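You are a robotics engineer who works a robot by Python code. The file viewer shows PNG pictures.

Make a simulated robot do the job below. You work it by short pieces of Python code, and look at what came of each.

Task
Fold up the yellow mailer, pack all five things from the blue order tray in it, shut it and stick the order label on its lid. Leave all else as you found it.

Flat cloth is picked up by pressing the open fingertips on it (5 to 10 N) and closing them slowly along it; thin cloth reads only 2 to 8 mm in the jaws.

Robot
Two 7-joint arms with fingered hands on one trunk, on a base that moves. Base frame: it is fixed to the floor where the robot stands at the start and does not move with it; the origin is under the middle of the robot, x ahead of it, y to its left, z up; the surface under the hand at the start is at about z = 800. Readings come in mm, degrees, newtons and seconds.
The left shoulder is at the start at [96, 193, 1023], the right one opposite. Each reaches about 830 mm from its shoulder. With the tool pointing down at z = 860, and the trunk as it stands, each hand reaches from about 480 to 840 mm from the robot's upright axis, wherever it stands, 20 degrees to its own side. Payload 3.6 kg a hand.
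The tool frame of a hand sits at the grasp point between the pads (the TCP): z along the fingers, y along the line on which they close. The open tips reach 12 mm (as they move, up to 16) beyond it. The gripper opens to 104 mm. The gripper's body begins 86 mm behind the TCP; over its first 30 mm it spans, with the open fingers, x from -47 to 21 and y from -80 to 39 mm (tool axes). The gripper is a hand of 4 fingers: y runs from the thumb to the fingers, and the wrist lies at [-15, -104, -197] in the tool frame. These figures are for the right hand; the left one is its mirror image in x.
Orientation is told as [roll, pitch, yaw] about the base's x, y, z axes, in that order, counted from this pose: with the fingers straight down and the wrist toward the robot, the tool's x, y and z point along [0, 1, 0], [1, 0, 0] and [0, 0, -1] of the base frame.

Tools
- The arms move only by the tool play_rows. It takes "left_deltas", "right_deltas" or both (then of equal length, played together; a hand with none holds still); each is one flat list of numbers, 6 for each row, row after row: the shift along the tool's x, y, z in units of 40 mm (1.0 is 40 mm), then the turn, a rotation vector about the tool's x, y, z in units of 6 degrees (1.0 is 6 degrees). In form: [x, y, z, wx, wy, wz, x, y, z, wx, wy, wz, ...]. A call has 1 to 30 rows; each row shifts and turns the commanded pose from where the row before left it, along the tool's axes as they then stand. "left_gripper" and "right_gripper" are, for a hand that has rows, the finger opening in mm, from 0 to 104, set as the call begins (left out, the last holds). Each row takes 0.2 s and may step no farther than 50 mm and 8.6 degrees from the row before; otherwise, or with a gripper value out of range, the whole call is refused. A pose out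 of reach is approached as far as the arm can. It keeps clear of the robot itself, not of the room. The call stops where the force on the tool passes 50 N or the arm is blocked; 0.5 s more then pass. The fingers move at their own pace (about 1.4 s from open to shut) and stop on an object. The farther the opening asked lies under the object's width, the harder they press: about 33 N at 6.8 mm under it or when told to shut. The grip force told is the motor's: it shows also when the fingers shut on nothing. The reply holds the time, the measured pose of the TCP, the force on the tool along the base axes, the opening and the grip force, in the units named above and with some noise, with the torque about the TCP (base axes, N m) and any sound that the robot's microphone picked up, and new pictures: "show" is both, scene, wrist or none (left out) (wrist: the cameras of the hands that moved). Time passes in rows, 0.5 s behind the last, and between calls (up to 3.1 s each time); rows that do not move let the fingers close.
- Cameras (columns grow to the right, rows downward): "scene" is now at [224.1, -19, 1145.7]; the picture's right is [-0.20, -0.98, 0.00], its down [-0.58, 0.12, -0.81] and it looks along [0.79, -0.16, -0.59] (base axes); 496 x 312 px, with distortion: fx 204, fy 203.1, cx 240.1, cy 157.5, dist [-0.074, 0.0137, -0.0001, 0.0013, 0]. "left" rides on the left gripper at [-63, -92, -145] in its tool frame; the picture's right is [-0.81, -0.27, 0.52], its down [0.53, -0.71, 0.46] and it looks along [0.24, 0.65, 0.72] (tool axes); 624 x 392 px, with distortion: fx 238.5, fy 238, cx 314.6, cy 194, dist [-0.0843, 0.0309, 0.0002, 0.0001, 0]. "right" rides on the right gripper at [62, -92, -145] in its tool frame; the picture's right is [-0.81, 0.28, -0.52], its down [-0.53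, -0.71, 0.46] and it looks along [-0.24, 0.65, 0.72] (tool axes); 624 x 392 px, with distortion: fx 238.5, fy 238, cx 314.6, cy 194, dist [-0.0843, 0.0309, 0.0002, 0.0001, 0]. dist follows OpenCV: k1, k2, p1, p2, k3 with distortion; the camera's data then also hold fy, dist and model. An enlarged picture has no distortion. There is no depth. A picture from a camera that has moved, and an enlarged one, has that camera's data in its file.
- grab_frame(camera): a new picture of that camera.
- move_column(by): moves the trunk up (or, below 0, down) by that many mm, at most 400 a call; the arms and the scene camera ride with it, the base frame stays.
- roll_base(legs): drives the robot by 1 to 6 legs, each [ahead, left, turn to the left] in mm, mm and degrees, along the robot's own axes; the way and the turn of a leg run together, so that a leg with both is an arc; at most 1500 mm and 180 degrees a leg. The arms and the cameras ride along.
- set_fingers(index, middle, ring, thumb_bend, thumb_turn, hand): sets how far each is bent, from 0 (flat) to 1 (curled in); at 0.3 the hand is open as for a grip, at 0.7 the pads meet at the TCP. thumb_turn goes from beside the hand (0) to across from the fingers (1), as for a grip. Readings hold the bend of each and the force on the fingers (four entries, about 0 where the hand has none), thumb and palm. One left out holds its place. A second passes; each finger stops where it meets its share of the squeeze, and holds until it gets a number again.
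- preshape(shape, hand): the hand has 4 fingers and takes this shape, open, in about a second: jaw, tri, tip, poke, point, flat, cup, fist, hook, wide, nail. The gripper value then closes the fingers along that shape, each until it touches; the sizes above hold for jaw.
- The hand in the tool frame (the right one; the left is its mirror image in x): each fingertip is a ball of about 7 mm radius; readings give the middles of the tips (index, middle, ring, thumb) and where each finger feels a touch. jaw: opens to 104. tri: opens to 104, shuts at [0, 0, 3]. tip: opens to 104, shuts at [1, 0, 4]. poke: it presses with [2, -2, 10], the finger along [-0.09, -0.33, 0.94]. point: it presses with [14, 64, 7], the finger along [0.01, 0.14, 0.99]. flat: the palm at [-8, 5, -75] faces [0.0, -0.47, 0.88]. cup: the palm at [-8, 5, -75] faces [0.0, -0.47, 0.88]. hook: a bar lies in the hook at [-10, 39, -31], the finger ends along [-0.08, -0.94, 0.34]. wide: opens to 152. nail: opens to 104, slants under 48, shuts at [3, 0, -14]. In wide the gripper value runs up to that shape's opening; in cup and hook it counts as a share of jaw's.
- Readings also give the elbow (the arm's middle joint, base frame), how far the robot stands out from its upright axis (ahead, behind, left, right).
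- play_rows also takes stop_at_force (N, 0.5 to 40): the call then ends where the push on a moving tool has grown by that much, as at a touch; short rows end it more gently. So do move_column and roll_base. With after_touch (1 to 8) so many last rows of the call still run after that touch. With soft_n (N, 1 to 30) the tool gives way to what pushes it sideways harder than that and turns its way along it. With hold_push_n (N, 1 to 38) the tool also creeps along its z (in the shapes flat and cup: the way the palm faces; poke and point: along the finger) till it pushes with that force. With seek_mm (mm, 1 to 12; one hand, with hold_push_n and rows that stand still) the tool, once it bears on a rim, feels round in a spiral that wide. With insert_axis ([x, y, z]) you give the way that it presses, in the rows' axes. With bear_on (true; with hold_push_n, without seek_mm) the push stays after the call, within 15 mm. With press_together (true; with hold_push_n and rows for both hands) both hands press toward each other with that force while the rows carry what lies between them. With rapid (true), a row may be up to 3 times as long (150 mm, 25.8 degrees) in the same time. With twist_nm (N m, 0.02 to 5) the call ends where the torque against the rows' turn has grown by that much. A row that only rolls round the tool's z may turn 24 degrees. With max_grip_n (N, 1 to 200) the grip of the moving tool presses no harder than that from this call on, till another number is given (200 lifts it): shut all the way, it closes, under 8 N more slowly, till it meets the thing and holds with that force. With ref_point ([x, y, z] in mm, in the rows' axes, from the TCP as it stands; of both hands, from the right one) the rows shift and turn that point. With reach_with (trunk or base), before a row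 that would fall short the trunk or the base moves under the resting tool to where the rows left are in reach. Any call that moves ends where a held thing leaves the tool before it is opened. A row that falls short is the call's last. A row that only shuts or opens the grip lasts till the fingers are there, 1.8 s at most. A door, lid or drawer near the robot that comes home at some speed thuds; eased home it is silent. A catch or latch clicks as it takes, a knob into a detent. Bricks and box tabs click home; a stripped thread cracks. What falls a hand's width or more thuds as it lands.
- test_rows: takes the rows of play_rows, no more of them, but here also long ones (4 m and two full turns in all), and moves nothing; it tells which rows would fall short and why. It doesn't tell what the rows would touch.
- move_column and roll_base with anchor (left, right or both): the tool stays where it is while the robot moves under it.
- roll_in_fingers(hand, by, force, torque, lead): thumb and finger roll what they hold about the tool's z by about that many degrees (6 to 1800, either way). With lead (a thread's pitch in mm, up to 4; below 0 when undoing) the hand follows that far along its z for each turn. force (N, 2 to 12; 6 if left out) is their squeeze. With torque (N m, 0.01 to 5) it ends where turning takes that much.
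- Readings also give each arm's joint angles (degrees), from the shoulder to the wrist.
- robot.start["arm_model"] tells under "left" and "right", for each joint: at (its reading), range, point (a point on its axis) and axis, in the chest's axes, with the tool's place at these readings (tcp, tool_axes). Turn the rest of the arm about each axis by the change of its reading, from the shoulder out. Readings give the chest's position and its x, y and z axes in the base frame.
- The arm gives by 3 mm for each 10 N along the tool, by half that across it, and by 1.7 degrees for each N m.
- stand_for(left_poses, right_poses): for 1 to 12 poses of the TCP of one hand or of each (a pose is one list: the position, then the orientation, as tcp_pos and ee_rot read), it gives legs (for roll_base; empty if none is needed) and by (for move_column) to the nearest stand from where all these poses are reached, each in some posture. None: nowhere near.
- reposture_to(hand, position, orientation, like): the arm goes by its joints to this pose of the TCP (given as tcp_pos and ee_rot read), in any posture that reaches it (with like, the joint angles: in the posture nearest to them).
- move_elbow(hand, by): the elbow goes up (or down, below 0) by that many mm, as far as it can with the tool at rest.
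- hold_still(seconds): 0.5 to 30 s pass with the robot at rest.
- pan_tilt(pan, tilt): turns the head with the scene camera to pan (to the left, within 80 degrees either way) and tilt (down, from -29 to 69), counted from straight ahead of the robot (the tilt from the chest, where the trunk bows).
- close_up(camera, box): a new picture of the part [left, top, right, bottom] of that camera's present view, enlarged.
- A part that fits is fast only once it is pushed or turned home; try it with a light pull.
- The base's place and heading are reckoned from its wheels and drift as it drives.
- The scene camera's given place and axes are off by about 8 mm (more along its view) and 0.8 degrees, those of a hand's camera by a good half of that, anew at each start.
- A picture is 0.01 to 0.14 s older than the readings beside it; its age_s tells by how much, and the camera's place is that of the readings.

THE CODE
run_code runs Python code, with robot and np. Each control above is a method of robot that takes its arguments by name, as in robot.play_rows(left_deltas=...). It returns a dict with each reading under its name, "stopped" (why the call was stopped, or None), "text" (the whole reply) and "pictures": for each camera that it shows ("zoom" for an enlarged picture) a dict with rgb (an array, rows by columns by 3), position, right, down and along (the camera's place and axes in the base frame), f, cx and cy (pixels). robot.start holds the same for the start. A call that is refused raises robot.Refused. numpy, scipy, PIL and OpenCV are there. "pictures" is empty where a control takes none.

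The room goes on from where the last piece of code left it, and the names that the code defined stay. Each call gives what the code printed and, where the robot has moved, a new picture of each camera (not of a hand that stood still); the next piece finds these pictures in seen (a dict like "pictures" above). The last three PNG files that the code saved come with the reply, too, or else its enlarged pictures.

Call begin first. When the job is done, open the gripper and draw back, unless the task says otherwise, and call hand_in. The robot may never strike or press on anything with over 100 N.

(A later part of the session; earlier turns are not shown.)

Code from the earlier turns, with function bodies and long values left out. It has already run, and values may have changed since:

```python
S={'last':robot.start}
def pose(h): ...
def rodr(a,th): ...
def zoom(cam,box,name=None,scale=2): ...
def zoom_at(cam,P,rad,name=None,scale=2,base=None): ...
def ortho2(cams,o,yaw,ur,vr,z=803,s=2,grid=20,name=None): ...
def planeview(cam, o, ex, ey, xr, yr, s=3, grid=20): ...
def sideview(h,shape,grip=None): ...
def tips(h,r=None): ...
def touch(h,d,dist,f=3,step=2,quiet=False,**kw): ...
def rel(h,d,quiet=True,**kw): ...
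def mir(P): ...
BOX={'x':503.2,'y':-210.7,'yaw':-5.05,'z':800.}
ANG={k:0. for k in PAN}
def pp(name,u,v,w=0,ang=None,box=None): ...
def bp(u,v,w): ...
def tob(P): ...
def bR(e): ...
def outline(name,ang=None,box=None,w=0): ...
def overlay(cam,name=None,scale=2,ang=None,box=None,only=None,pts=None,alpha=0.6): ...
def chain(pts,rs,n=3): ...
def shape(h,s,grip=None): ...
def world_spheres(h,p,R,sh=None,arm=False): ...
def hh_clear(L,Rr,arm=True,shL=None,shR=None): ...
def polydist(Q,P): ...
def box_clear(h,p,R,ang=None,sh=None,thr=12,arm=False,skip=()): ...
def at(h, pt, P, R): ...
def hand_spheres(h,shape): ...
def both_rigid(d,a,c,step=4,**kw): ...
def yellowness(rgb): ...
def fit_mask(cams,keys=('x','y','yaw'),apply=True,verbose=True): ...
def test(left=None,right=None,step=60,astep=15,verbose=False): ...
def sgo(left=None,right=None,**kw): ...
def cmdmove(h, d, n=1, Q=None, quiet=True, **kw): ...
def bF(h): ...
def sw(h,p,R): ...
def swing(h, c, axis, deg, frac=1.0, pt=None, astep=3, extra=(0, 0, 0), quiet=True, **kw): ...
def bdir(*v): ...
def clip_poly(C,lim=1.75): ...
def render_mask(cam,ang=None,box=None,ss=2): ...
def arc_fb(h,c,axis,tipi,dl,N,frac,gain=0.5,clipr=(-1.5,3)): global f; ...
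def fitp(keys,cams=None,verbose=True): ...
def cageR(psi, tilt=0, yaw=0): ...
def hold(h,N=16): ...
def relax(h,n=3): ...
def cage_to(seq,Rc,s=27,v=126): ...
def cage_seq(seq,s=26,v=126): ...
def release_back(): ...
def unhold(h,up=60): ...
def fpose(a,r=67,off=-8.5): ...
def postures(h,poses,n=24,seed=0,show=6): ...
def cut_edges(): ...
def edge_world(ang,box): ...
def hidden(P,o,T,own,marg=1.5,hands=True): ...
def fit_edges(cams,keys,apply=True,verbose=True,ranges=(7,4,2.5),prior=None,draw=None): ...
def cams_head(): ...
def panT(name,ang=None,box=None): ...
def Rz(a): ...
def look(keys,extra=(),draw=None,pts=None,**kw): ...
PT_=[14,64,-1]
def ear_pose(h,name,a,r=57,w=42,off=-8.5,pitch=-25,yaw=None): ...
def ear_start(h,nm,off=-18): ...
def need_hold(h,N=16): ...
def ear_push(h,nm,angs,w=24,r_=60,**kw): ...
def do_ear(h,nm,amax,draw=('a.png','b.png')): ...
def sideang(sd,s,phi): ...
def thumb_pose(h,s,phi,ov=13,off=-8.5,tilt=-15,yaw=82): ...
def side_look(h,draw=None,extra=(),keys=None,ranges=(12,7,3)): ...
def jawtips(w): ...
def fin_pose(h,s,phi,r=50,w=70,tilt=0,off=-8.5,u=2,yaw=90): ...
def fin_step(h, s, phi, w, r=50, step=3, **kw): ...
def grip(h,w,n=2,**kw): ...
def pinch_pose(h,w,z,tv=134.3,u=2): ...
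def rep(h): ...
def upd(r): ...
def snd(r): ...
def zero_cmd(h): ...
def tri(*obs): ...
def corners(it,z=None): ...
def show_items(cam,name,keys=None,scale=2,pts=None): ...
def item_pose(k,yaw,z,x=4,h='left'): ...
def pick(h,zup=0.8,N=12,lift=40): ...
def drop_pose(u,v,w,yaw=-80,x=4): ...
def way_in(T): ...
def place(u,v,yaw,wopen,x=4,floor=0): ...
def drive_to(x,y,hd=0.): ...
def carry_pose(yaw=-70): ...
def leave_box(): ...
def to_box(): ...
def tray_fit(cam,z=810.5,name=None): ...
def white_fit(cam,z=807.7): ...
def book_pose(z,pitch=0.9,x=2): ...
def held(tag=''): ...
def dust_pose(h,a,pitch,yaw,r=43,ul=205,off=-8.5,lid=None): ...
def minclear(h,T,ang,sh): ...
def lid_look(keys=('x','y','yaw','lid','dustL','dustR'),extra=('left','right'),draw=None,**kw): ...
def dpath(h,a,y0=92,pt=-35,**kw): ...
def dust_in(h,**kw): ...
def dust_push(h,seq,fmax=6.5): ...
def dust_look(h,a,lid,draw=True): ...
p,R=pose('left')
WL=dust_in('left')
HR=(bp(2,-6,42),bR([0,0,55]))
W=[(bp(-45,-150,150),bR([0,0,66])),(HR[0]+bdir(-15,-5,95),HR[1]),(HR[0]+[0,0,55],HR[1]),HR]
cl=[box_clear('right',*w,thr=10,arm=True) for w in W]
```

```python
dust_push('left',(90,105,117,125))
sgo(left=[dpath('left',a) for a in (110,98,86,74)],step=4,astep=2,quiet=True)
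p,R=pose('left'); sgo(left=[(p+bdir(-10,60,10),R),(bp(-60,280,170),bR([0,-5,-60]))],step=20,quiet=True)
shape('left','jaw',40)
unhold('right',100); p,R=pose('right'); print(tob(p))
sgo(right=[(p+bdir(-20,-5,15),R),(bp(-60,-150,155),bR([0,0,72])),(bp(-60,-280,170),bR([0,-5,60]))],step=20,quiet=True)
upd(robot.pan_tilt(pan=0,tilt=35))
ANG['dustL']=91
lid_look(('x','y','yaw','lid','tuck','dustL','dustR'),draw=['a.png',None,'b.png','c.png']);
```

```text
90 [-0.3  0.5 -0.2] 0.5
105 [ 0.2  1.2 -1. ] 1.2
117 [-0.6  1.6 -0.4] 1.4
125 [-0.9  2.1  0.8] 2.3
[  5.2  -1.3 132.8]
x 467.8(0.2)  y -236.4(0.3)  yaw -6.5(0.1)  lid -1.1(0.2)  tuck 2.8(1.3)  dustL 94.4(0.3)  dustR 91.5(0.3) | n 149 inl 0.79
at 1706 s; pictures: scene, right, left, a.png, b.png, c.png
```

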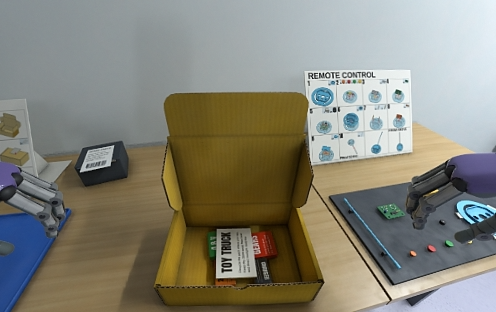

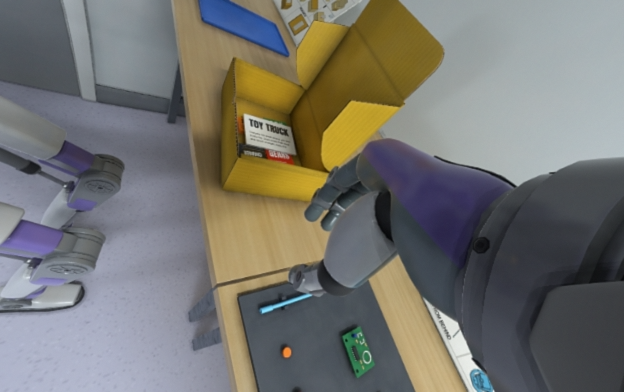

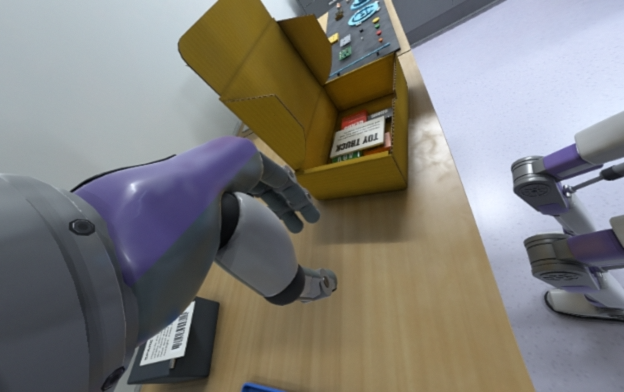

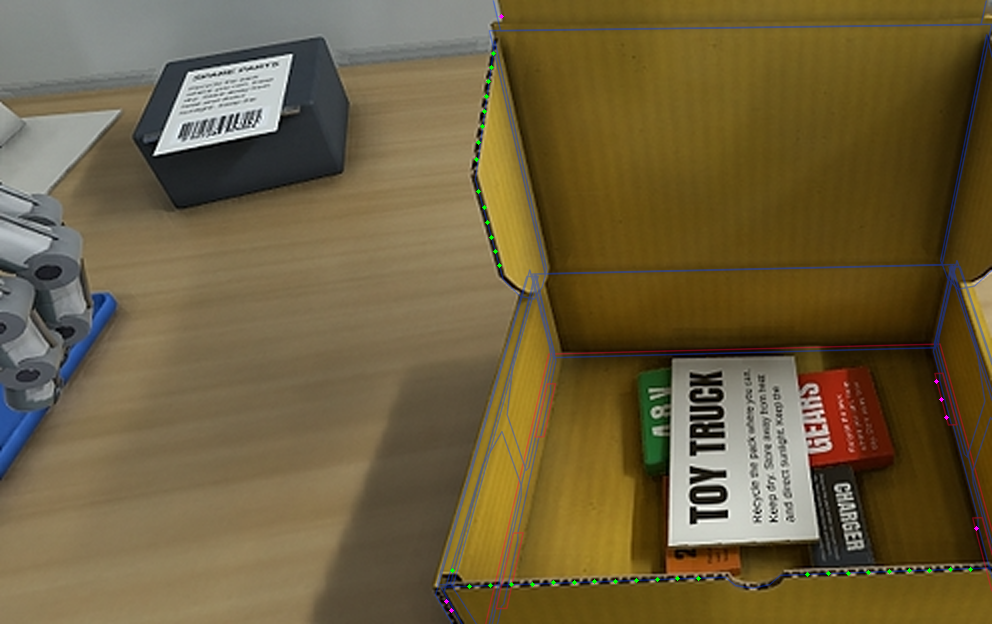

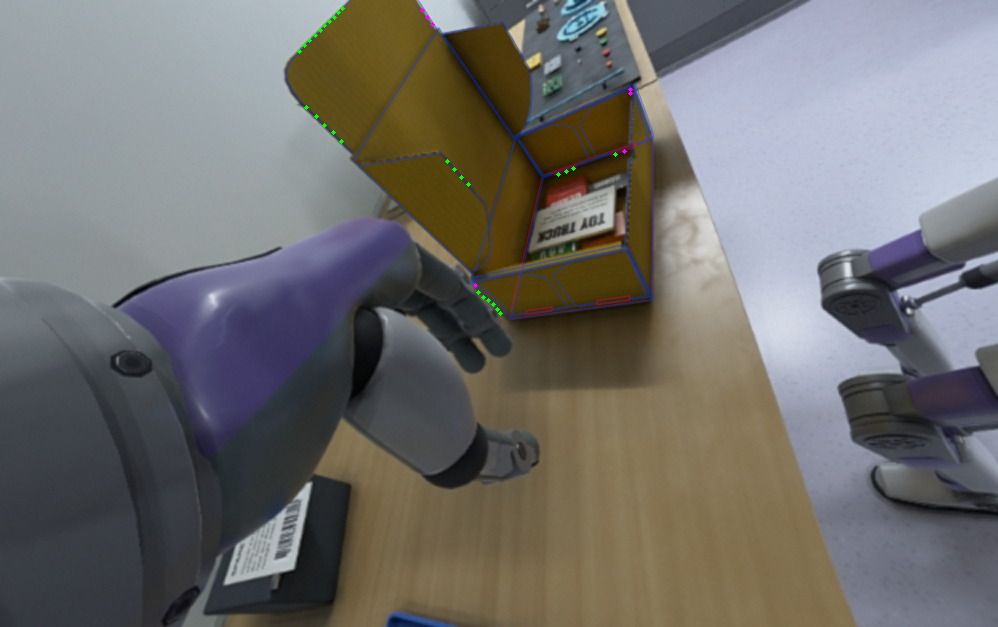

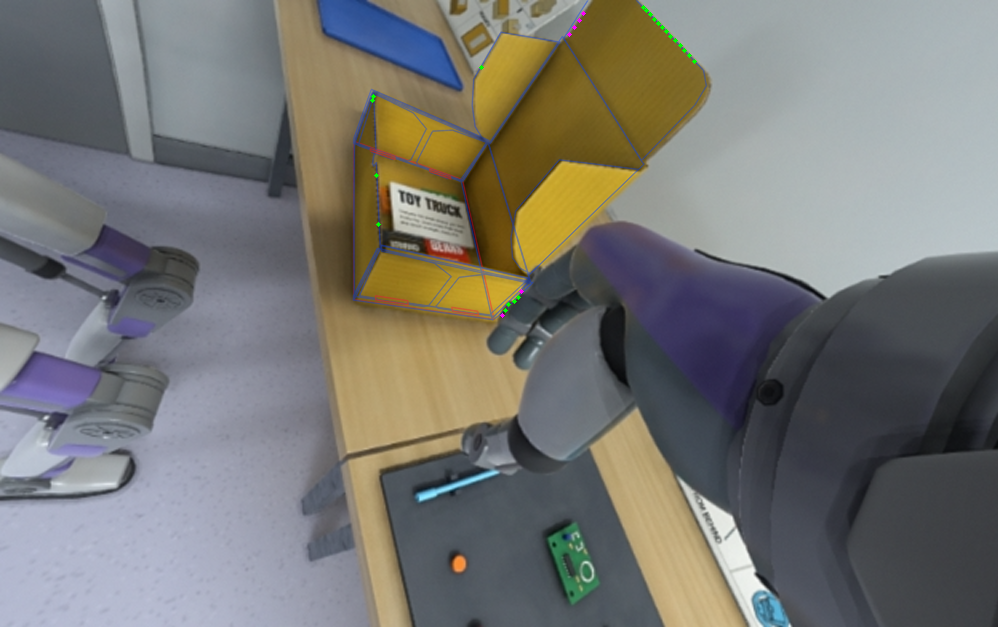

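```python
ANG['tuck']=1.5; LID0=ANG['lid']
M_T=np.array([[0,0,-1],[1,0,0],[0,-1,0.]])
def tuck_pinch(h,th,lag=0,r=53,rho=25,v=0,lid=None):
    lid=LID0 if lid is None else lid; sg=1 if h=='right' else -1
    Rp,_=panT('tuck',{'lid':lid,'tuck':th-lag}); R=Rp@M_T@rodr(np.array([0,1.,0]),np.radians(sg*rho))
    return at(h,[-3,0,3.5],pp('tuck',318+r,v,0,{'lid':lid,'tuck':th}),R)
def lagf(th): return np.interp(th,[0,20,50,115],[0,-4,0,16])
for rho in (0,25,-25):
    W=[tuck_pinch('right',th,lagf(th),rho=rho) for th in (1.5,30,60,90,114)]
    print('rho',rho,'z',W[0][1][:,2],[sw('right',*w) for w in W])
    print([[b for b in box_clear('right',*w,ang={'tuck':th},sh=3.,thr=15) if b[0]!='tuck'] for w,th in zip(W,(1.5,30,60,90,114))])
    W0=[(bp(-40,-230,330),bR([0,0,30])),(W[0][0]+[0,0,50],W[0][1])]
    print(test(right=W0+W))
```

```text
rho 0 z [ 0. -0. -1.] [419, 295, 233, 256, 321]
[[], [], [], [], [('front', 'cam', 4)]]
right hand would fall short: row 14, 15, 16, 17, 18 (row 14: joint 4, 6 at its end (1 is at the shoulder); short by 8.0 mm and 6.0 degrees; another posture of the arm reaches the last pose; with reach_with the robot looks for a place from which the rows are in reach)
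right 
False
rho 25 z [ 0.1  0.4 -0.9] [379, 256, 197, 229, 299]
[[], [], [], [], [('front', 'wrist', -2), ('front', 'cam', 15), ('earFR', 'wrist', 5), ('sideR', 'wrist', 4), ('stripR', 'wrist', 5), ('innerR', 'wrist', 5)]]
right hand would fall short: row 13, 14, 15, 16, 17, 18 (row 13: joint 4 at its end (1 is at the shoulder); short by 11.0 mm and 8.0 degrees; another posture of the arm reaches the last pose; with reach_with the robot looks for a place from which the rows are in reach)
right 
False
rho -25 z [-0.  -0.4 -0.9] [455, 353, 309, 328, 381]
[[], [], [], [], [('front', 'wrist', 6), ('front', 'cam', -1), ('earFL', 'cam', 0), ('sideL', 'cam', -3), ('stripL', 'cam', -2), ('innerL', 'cam', -3)]]
right hand would fall short: row 14, 15, 16, 17, 18 (row 14: joint 1, 6 at its end (1 is at the shoulder); short by 11.0 mm and 9.0 degrees; another posture of the arm reaches the last pose; with reach_with the robot looks for a place from which the rows are in reach)
right 
False
at 1706 s; pictures: scene
```

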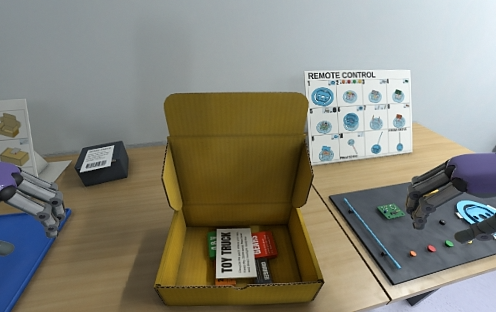

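```python
P=bp(-540,10,0); drive_to(P[0],P[1],BOX['yaw'])
lid_look(('x','y','yaw','lid','tuck')); LID0=ANG['lid']; TK0=ANG['tuck']
def lagf(th): return np.interp(th,[0,20,50,108],[0,-4,0,16])
def lidf(th): return LID0+np.interp(th,[0,25,60,108],[0,2,0,-5])
for rho in (0,12):
    TS=(TK0,20,40,60,80,95,108)
    W=[tuck_pinch('right',th,lagf(th),rho=rho,lid=lidf(th)) for th in TS]
    print('rho',rho,[sw('right',*w) for w in W])
    print([[b for b in box_clear('right',*w,ang={'tuck':th,'lid':lidf(th)},sh=3.,thr=20) if b[0]!='tuck'] for w,th in zip(W,TS)])
    W0=[(bp(-80,-200,330),bR([0,0,30])),(W[0][0]+[0,0,50],W[0][1])]
    print(sw('right',*W0[1]),test(right=W0+W))
print(S['last']['right_joint angles'],S['last']['right_elbow'],S['last']['chest position'])
```

```text
at [-65.9, -169.3, -6.1] None
x 469.1(0.3)  y -236.6(0.3)  yaw -6.5(0.1)  lid -1.9(0.3)  tuck 0.7(1.6) | n 157 inl 0.88
rho 0 [518, 411, 351, 322, 324, 343, 369]
[[], [], [], [], [], [], []]
541 True
rho 12 [503, 395, 335, 306, 310, 330, 357]
[[], [], [], [], [], [], []]
526 True
[79.1, 104.6, -35.5, 126.2, 131.3, -59.0, -42.3] [-63.9, -669.2, 1140.7] [1.9, -176.4, 1088.8]
at 1708 s; pictures: scene, right, left, 2194_zoom.png, 2195_zoom.png
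```

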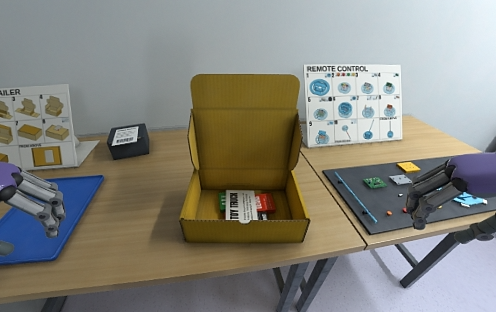

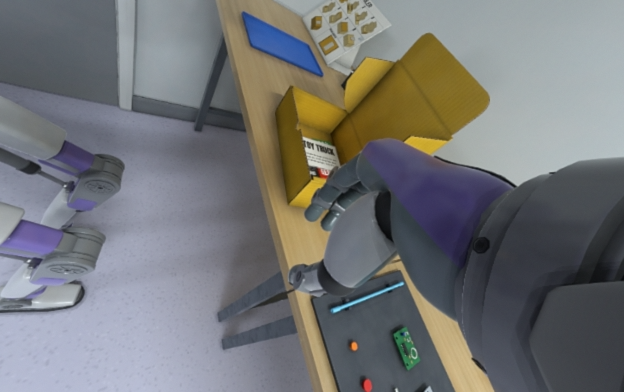

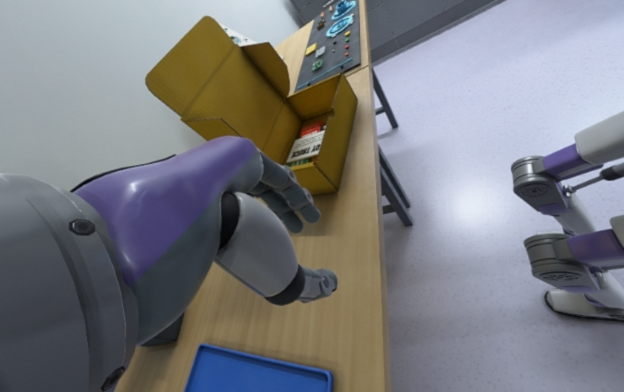

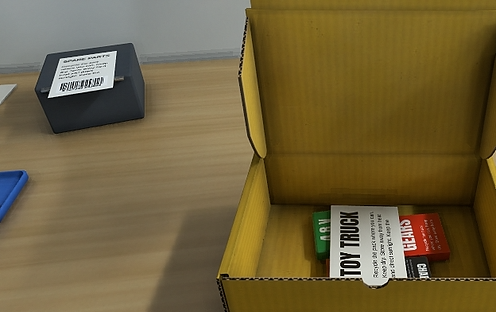

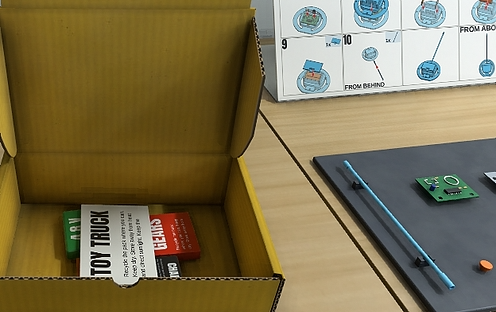

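```python
def tp(th,**kw): return tuck_pinch('right',th,lagf(th),rho=0,lid=lidf(th),**kw)
T=tp(TK0); grip('right',36,n=1)
sgo(right=[(bp(-80,-200,345),bR([0,0,30])),(T[0]+[0,0,55],T[1]),T],left=(bp(-50,270,190),bR([0,-15,-70])),step=20,quiet=True)
print(bF('right'),tob(tips('right')))
def tuck_look(keys=('x','y','yaw','lid','tuck'),draw=None,**kw):
    return look(keys,('left',),pts=((bp(30,90,170),260),(bp(30,-90,170),260)),draw=draw,**kw)
tuck_look(draw=['a.png',None,'b.png']); print(tob(pp('tuck',371,0,0)))
```

```text
[-0.3 -0.2  0.1] [[ -62.5 -182.3  342. ]
 [ -54.  -196.9  342.4]
 [ -46.5 -210.8  345.7]
 [-103.1 -213.   343.3]]
x 468.6(0.3)  y -236.3(0.3)  yaw -6.6(0.1)  lid -1.9(0.2)  tuck 0.7(1.4) | n 171 inl 0.90
[ 86.6   0.  290. ]
at 1712 s; pictures: scene, right, left, a.png, b.png
```

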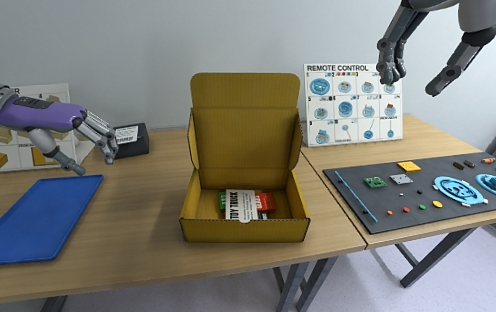

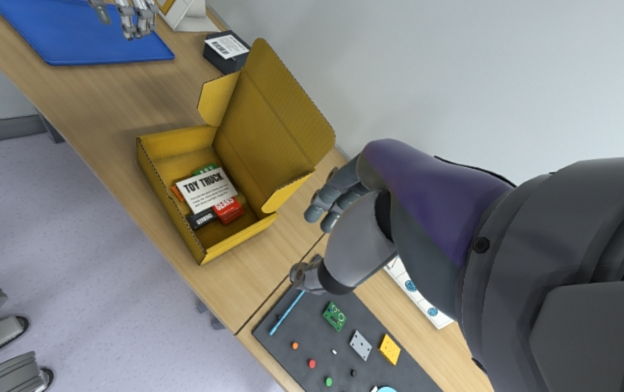

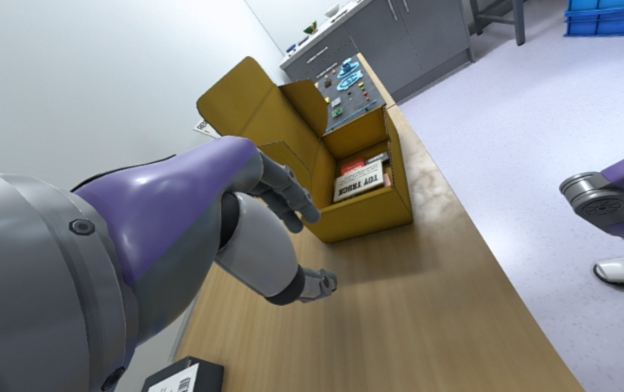

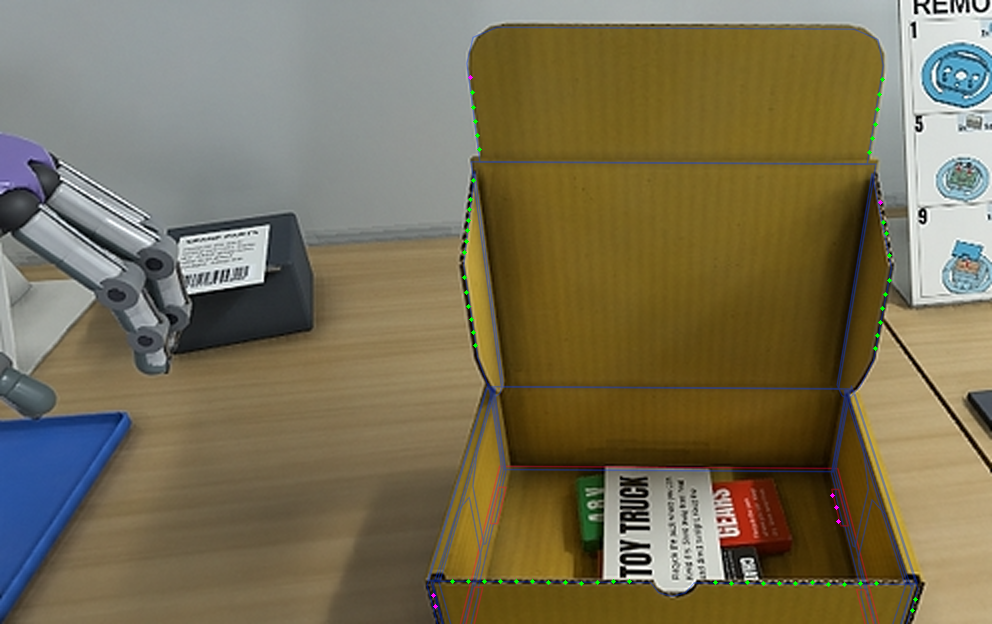

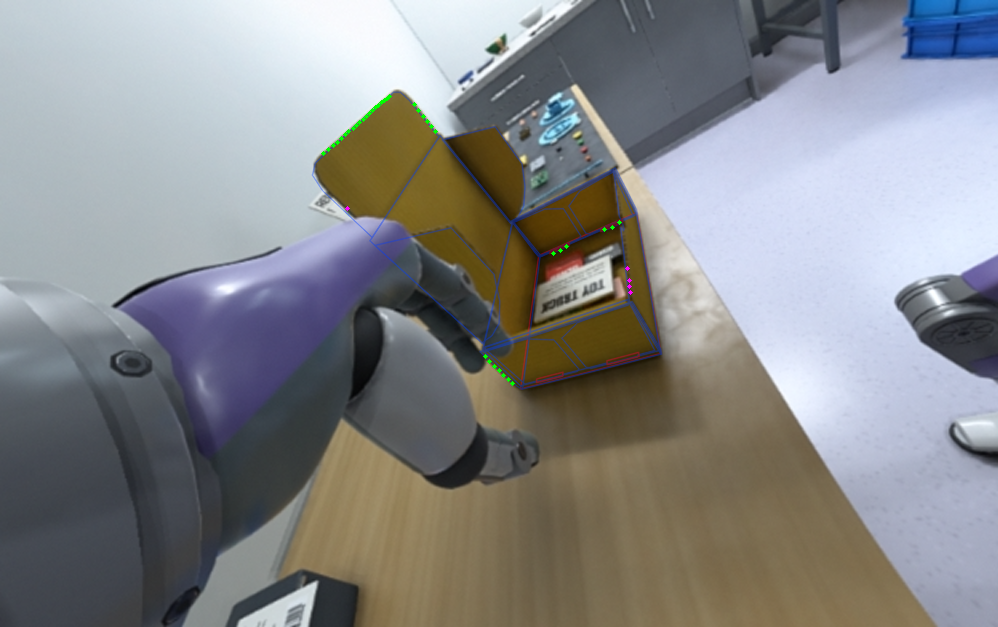

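```python
T=tp(TK0)
sgo(right=[(T[0]+[0,0,58],T[1]),T],step=15,quiet=True); print(bF('right'),tob(tips('right'))[[0,1,3]].ravel())
grip('right',0,n=6,max_grip_n=25); rep('right')
for th in (10,20,30,42):
    r=sgo(right=tp(th),step=3,astep=2.5,quiet=True); print(th,bF('right'),S['last']['right_finger forces'][:5],S['last']['right_elbow'])
    if r['stopped']: break
ANG['tuck']=40; ANG['lid']=0
tuck_look(draw=['a.png',None,'b.png'],ranges=(12,6,3));
```

```text
[-0.   0.3 -0.2] [111.2   9.2 288.1 111.3  -7.7 288.6  60.8   3.1 290.1]
F [ 0.   0.6 -0.1] ff [15.1, 4.0, 4.1, 0.0, 23.2] w 0.0 g 24.8 tips [ 89.2   9.2 288.8  91.3  -7.3 290.4  78.3   2.6 289.8]
10 [-0.4 -0.6 -0.2] [15.5, 4.1, 4.2, 0.1, 23.8] [283.6, -478.1, 1156.7]
20 [-0.7 -1.3  3.4] [14.9, 5.7, 6.1, 0.0, 26.7] [273.5, -501.8, 1147.7]
30 [-1.6  0.4  7.5] [16.1, 5.8, 5.7, 0.0, 26.7] [268.5, -511.5, 1138.8]
42 [-3.   2.4 12.9] [17.9, 6.6, 6.0, 0.0, 26.1] [265.4, -514.2, 1130.1]
x 484.0(0.3)  y -235.4(0.3)  yaw -9.0(0.1)  lid 9.8(0.2)  tuck 18.6(0.6) | n 136 inl 0.77
at 1728 s; pictures: scene, right, a.png, b.png
```

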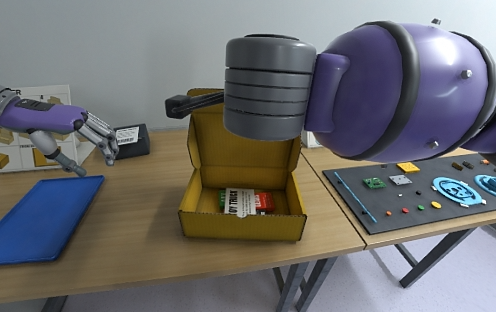

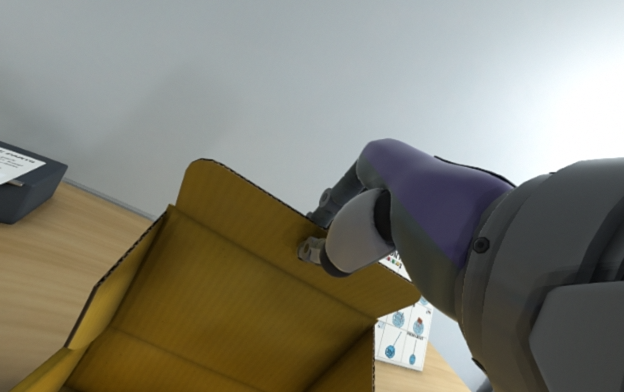

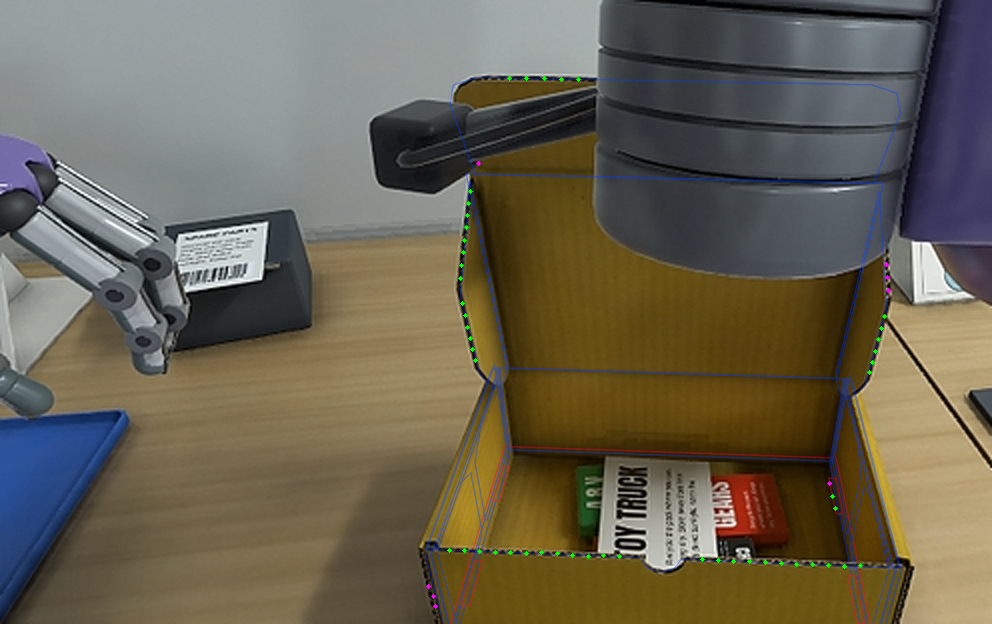

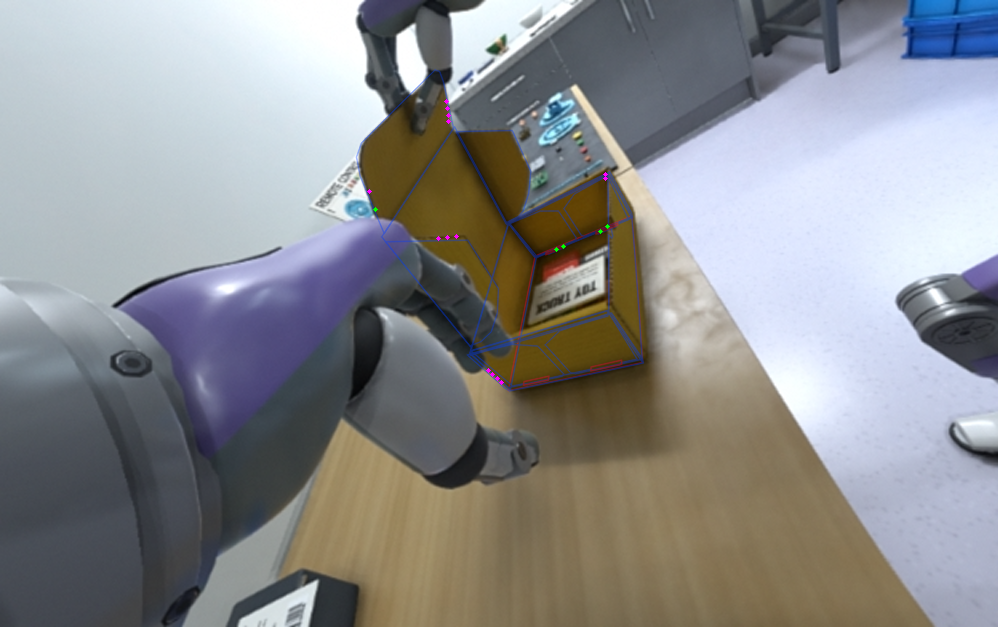

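```python
BOX['pitch']=0.; BOX['x']=476
tuck_look(('x','y','yaw','pitch','z','lid','tuck'),draw=['a.png',None,'b.png'],ranges=(12,6,3),prior={'z':5}); print(BOX); print(bF('right'),tob(tips('right'))[[0,1,3]].ravel(),S['last']['right_torque'],S['last'].get('right_touch'))
zoom_at('left',bp(0,125,20),130,'c.png');
```

```text
x 474.8(0.6)  y -234.1(0.3)  yaw -8.9(0.1)  pitch 2.5(0.2)  z 803.9(0.4)  lid 8.9(0.3)  tuck 25.0(0.7) | n 139 inl 0.92
{'x': np.float64(474.7884223129428), 'y': np.float64(-234.08961508209853), 'yaw': np.float64(-8.949716094434484), 'z': np.float64(803.8752323425692), 'hw': -1.0, 'pitch': np.float64(2.547024619821147)}
[-3.3  2.1 12.6] [ 44.3  10.3 276.6  45.6  -8.3 278.6  35.3   3.6 271.4] [-0.08, 0.09, 0.08] [[6.9, 0.2, 2.9], [-12.0, -0.3, 1.6], [-27.4, 0.3, -1.3], [0.3, -2.8, 2.7]]
at 1728 s; pictures: scene, a.png, b.png, c.png
```

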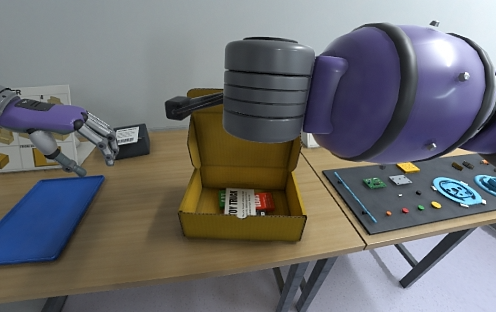

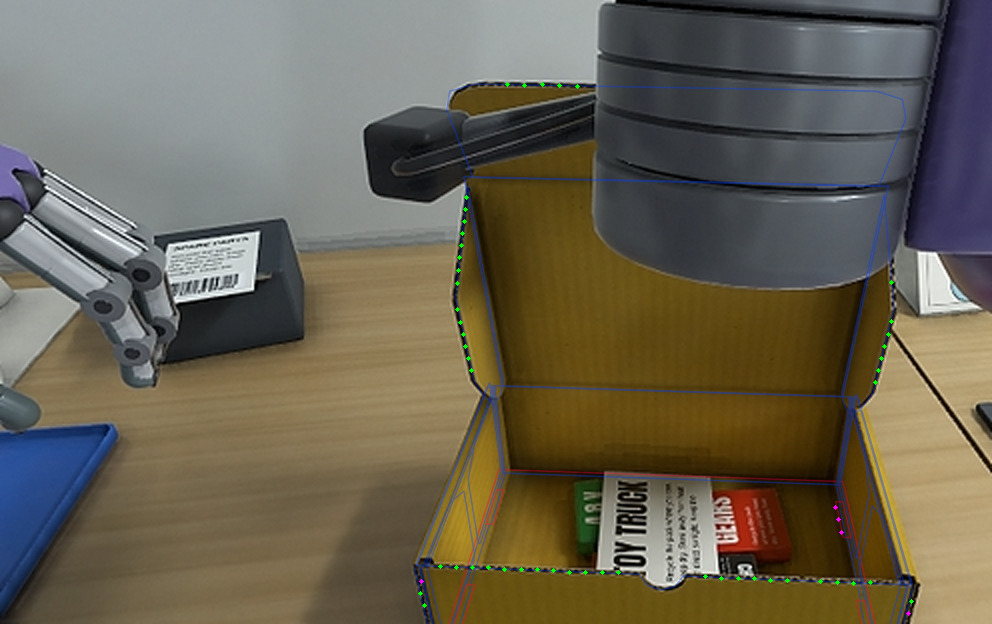

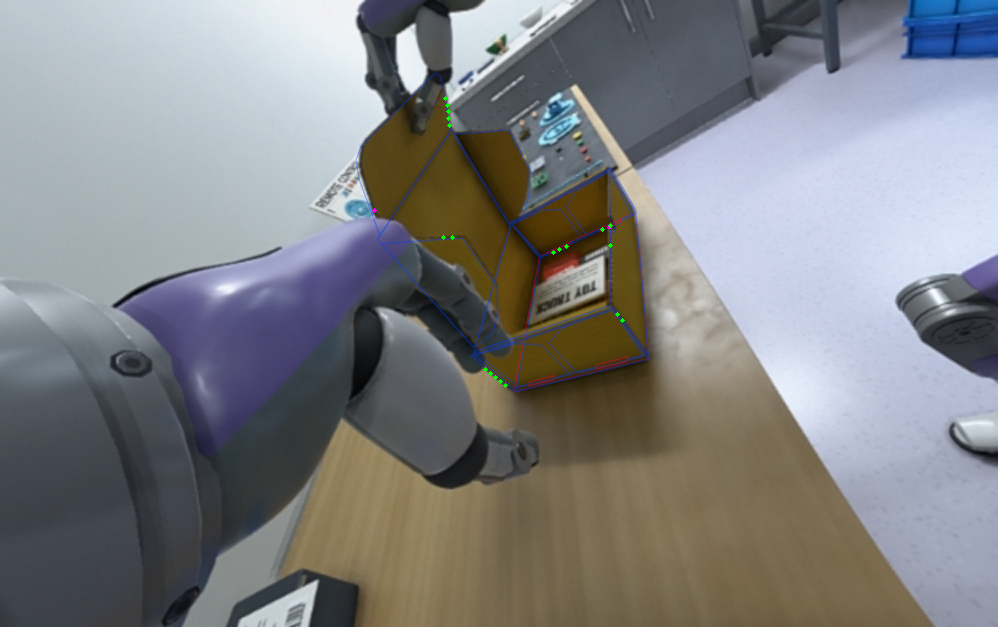

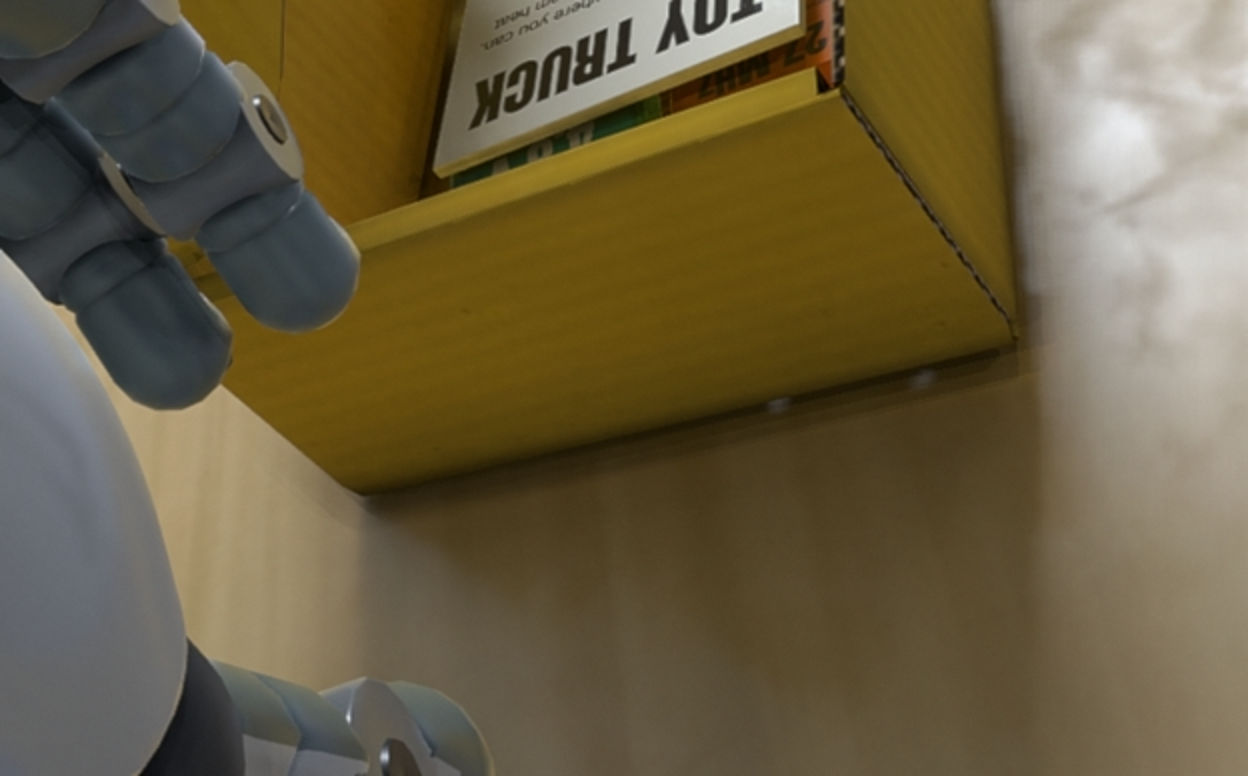

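```python
cmdmove('right',bdir(12,0,3),n=6); print(bF('right'))
BOX['pitch']=0.; BOX['z']=799.5; BOX['x']=471; ANG['lid']=2; ANG['tuck']=22
tuck_look(('x','y','yaw','pitch','lid','tuck'),ranges=(12,6,3)); 
shape('left','point')
RL=bR([0,-35,-80]); T=at('left',PT_,bp(-52,123.5,98),RL); W=[(T[0]+bdir(-10,50,30),RL),T]
print([(sw('left',*w),box_clear('left',*w,thr=12,arm=True),hh_clear(w,pose('right'))) for w in W],test(left=W))
Tl=(T[0]-[0,0,11],RL); print([hh_clear(Tl,tp(th)) for th in (60,80,95,108)],box_clear('left',*Tl,thr=12))
```

```text
[-2.   2.5  9.9]
x 475.3(0.7)  y -234.3(0.3)  yaw -9.0(0.1)  pitch 0.0(0.2)  lid 0.1(0.3)  tuck 28.9(0.6) | n 143 inl 0.92
[(472, [], (202.4, 'index', 'cam')), (463, [('sideL', 'indextip', 11), ('stripL', 'indextip', 12), ('innerL', 'indextip', 11)], (203.0, 'index', 'cam'))] True
[(167.5, 'index', 'cam'), (126.6, 'index', 'cam'), (94.6, 'index', 'cam'), (66.9, 'indextip', 'cam')] [('earFL', 'indextip', 4), ('sideL', 'index', 11), ('sideL', 'indextip', 0), ('stripL', 'index', 12), ('stripL', 'indextip', 1), ('innerL', 'indextip', 0)]
at 1732 s; pictures: scene, right, left, 2243_zoom.png, 2244_zoom.png
```

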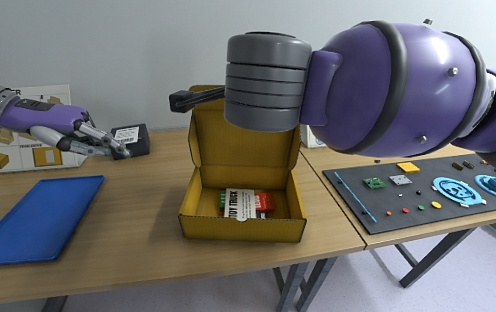

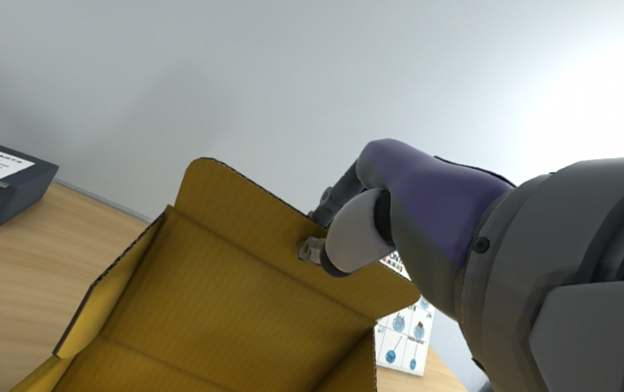

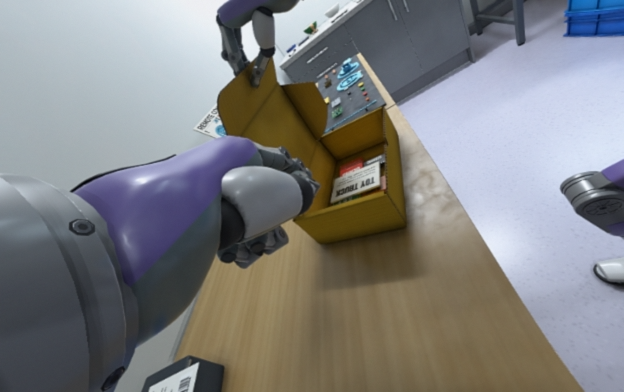

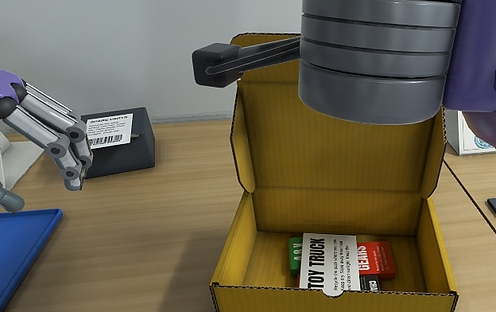

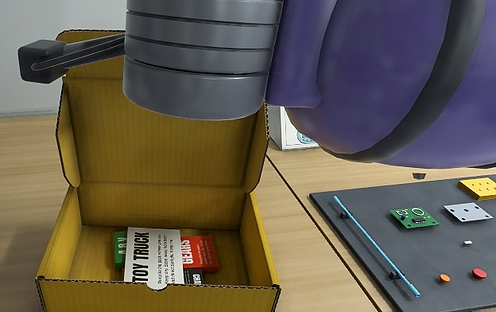

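```python
BOX.pop('pitch',None)
sgo(left=W,step=15,quiet=True)
touch('left',[0,0,-1],16,f=2,step=1,quiet=True); print(tob(tips('left'))[0])
for i in range(4):
    f=bF('left')
    if f[2]>4.5: break
    cmdmove('left',[0,0,-0.9])
print(f,tob(tips('left'))[0])
# where the pinch really sits on the tuck
Rp,tq=panT('tuck'); pc=pose('right')[0]+pose('right')[1]@[-3,0,3.5]; loc=Rp.T@(pc-tq); print('pinch on tuck',loc-[318,0,0])
RP=loc[0]-318; VP=loc[1]
def tp(th,lid=-4,lag=None,r=None): return tuck_pinch('right',th,np.interp(th,[30,55,108],[-12,-6,16]) if lag is None else lag,r=r or RP,rho=0,v=VP,lid=lid)
for th in (40,50,60):
    r=sgo(right=tp(th),step=3,astep=2.5,quiet=True); print(th,bF('right'),S['last']['left_mean force'])
    if r['stopped']: break
ANG['tuck']=57; ANG['lid']=-2
tuck_look(draw=['a.png',None,'b.png'],ranges=(12,6,3));
```

```text
NOTE ['left hand out of reach, approached as far as the arm can: row 9 (row 9: joint 1, 5 at its end (1 is at the shoulder); short by 4.0 mm and 1.0 degrees)']
[-50.8 123.7  90.5]
[-0.1  0.4  1.1] [-52.1 124.5  88.8]
pinch on tuck [51.  -1.7  2.5]
40 [-1.9 -1.1 11.1] [-0.15, -0.62, 2.08]
50 [-2.2 -1.3  9.7] [0.54, -0.23, 2.34]
60 [-1.8  1.5  7.3] [-0.04, -0.01, 2.53]
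x 481.6(0.3)  y -234.2(0.3)  yaw -11.6(0.1)  lid -1.7(0.2)  tuck 59.2(0.4) | n 148 inl 0.79
at 1746 s; pictures: scene, right, left, a.png, b.png
```

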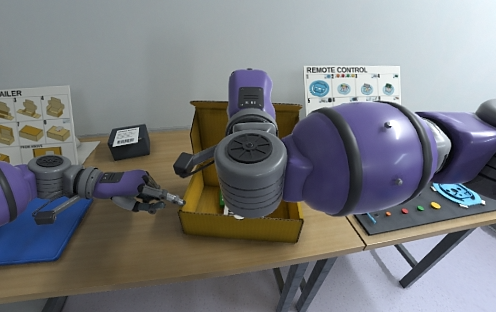

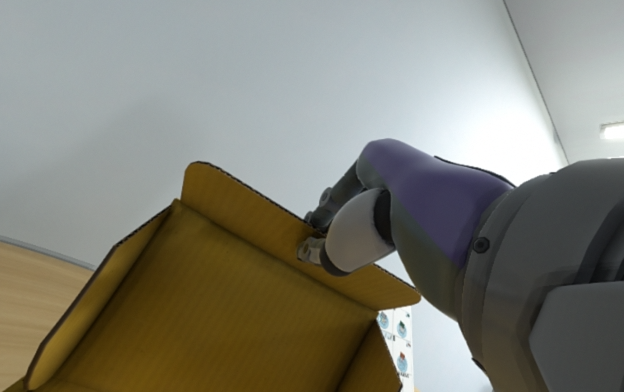

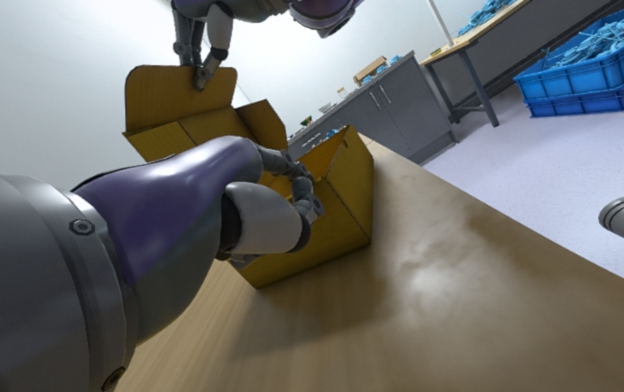

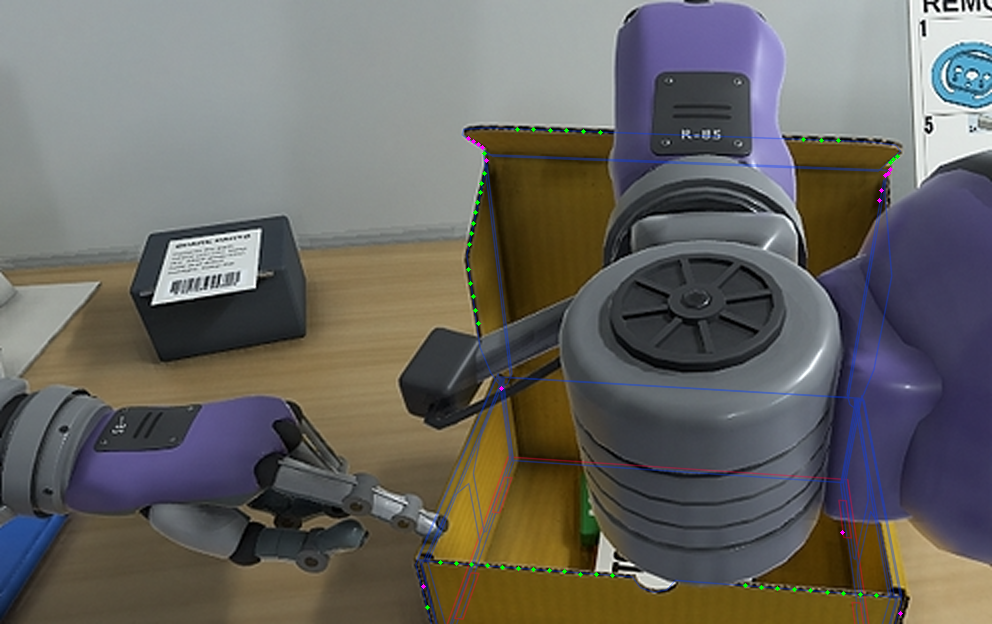

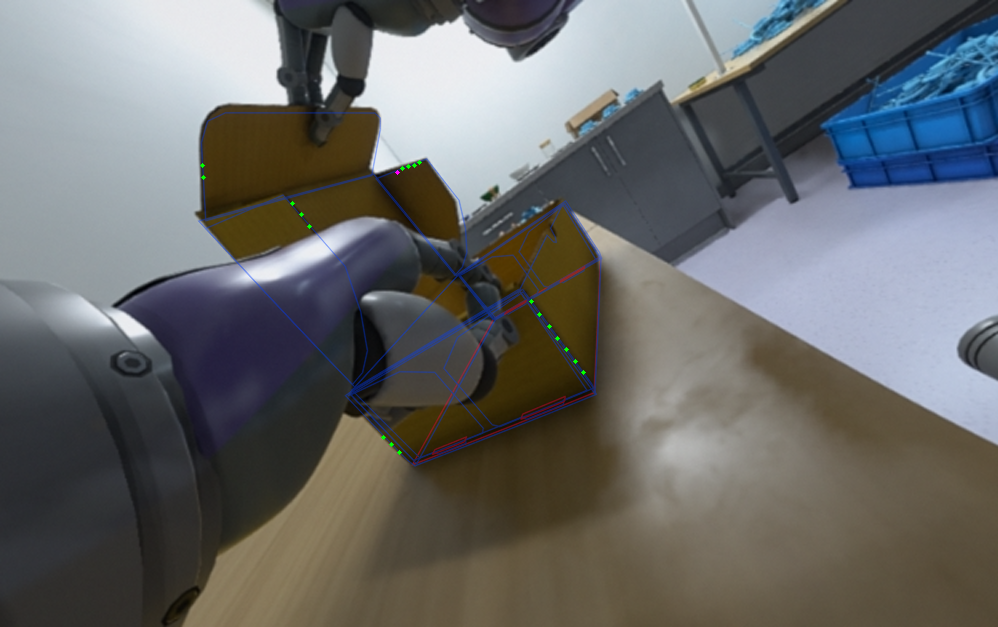

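```python
cmdmove('left',[0,0,-2]); print(bF('left'),tob(tips('left'))[0])
tuck_look(('x','y','yaw','pitch','lid','tuck')); BOX.pop('pitch',None); tuck_look()
def tp2(th,dy=3.0,**kw):
    p,R=tp(th,**kw); pc=p+R@[-3,0,3.5]; R=Rz(dy)@R; return pc-R@[-3,0,3.5],R
TS=(70,80,90,99,106)
print([(hh_clear(pose('left'),tp2(th)),[b for b in box_clear('right',*tp2(th),ang={'tuck':th,'lid':-4},sh=3.,thr=20,arm=True) if b[0]!='tuck']) for th in TS],test(right=[tp2(th) for th in TS]))
for th in TS:
    r=sgo(right=tp2(th),step=3,astep=2.5,quiet=True); print(th,bF('right'),S['last']['left_mean force'],S['last']['right_elbow'])
    if r['stopped']: break
ANG['tuck']=th-1; ANG['lid']=-3
tuck_look(draw=['a.png',None,'b.png'],ranges=(12,6,3));
```

```text
[-0.2  0.6  2.4] [-65.1 121.6  87.3]
x 482.8(0.5)  y -234.4(0.3)  yaw -11.6(0.1)  pitch -0.6(0.2)  lid -2.5(0.2)  tuck 61.0(0.4) | n 145 inl 0.85
x 481.9(0.3)  y -234.0(0.3)  yaw -11.6(0.1)  lid -2.1(0.2)  tuck 60.5(0.4) | n 142 inl 0.81
[((131.7, 'index', 'cam'), []), ((113.4, 'index', 'cam'), []), ((94.1, 'index', 'cam'), []), ((77.2, 'index', 'cam'), []), ((64.3, 'indextip', 'cam'), [])] True
70 [-1.   1.4  6.5] [0.49, 0.36, 2.92] [275.7, -509.3, 1089.4]
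80 [-1.1 -0.6  6. ] [0.25, -0.1, 4.09] [279.4, -504.3, 1077.0]
90 [-0.7 -0.8  7.9] [0.22, -0.26, 3.65] [285.5, -496.5, 1066.4]
99 [-1.   0.7 11.5] [0.09, 0.27, 3.76] [275.3, -502.2, 1025.9]
106 [-1.3 -1.  13. ] [0.39, 0.08, 3.72] [272.1, -501.4, 1005.4]
x 482.3(0.3)  y -235.3(0.3)  yaw -11.3(0.1)  lid -2.9(0.2)  tuck 106.2(0.3) | n 129 inl 0.69
at 1756 s; pictures: scene, right, left, a.png, b.png
```

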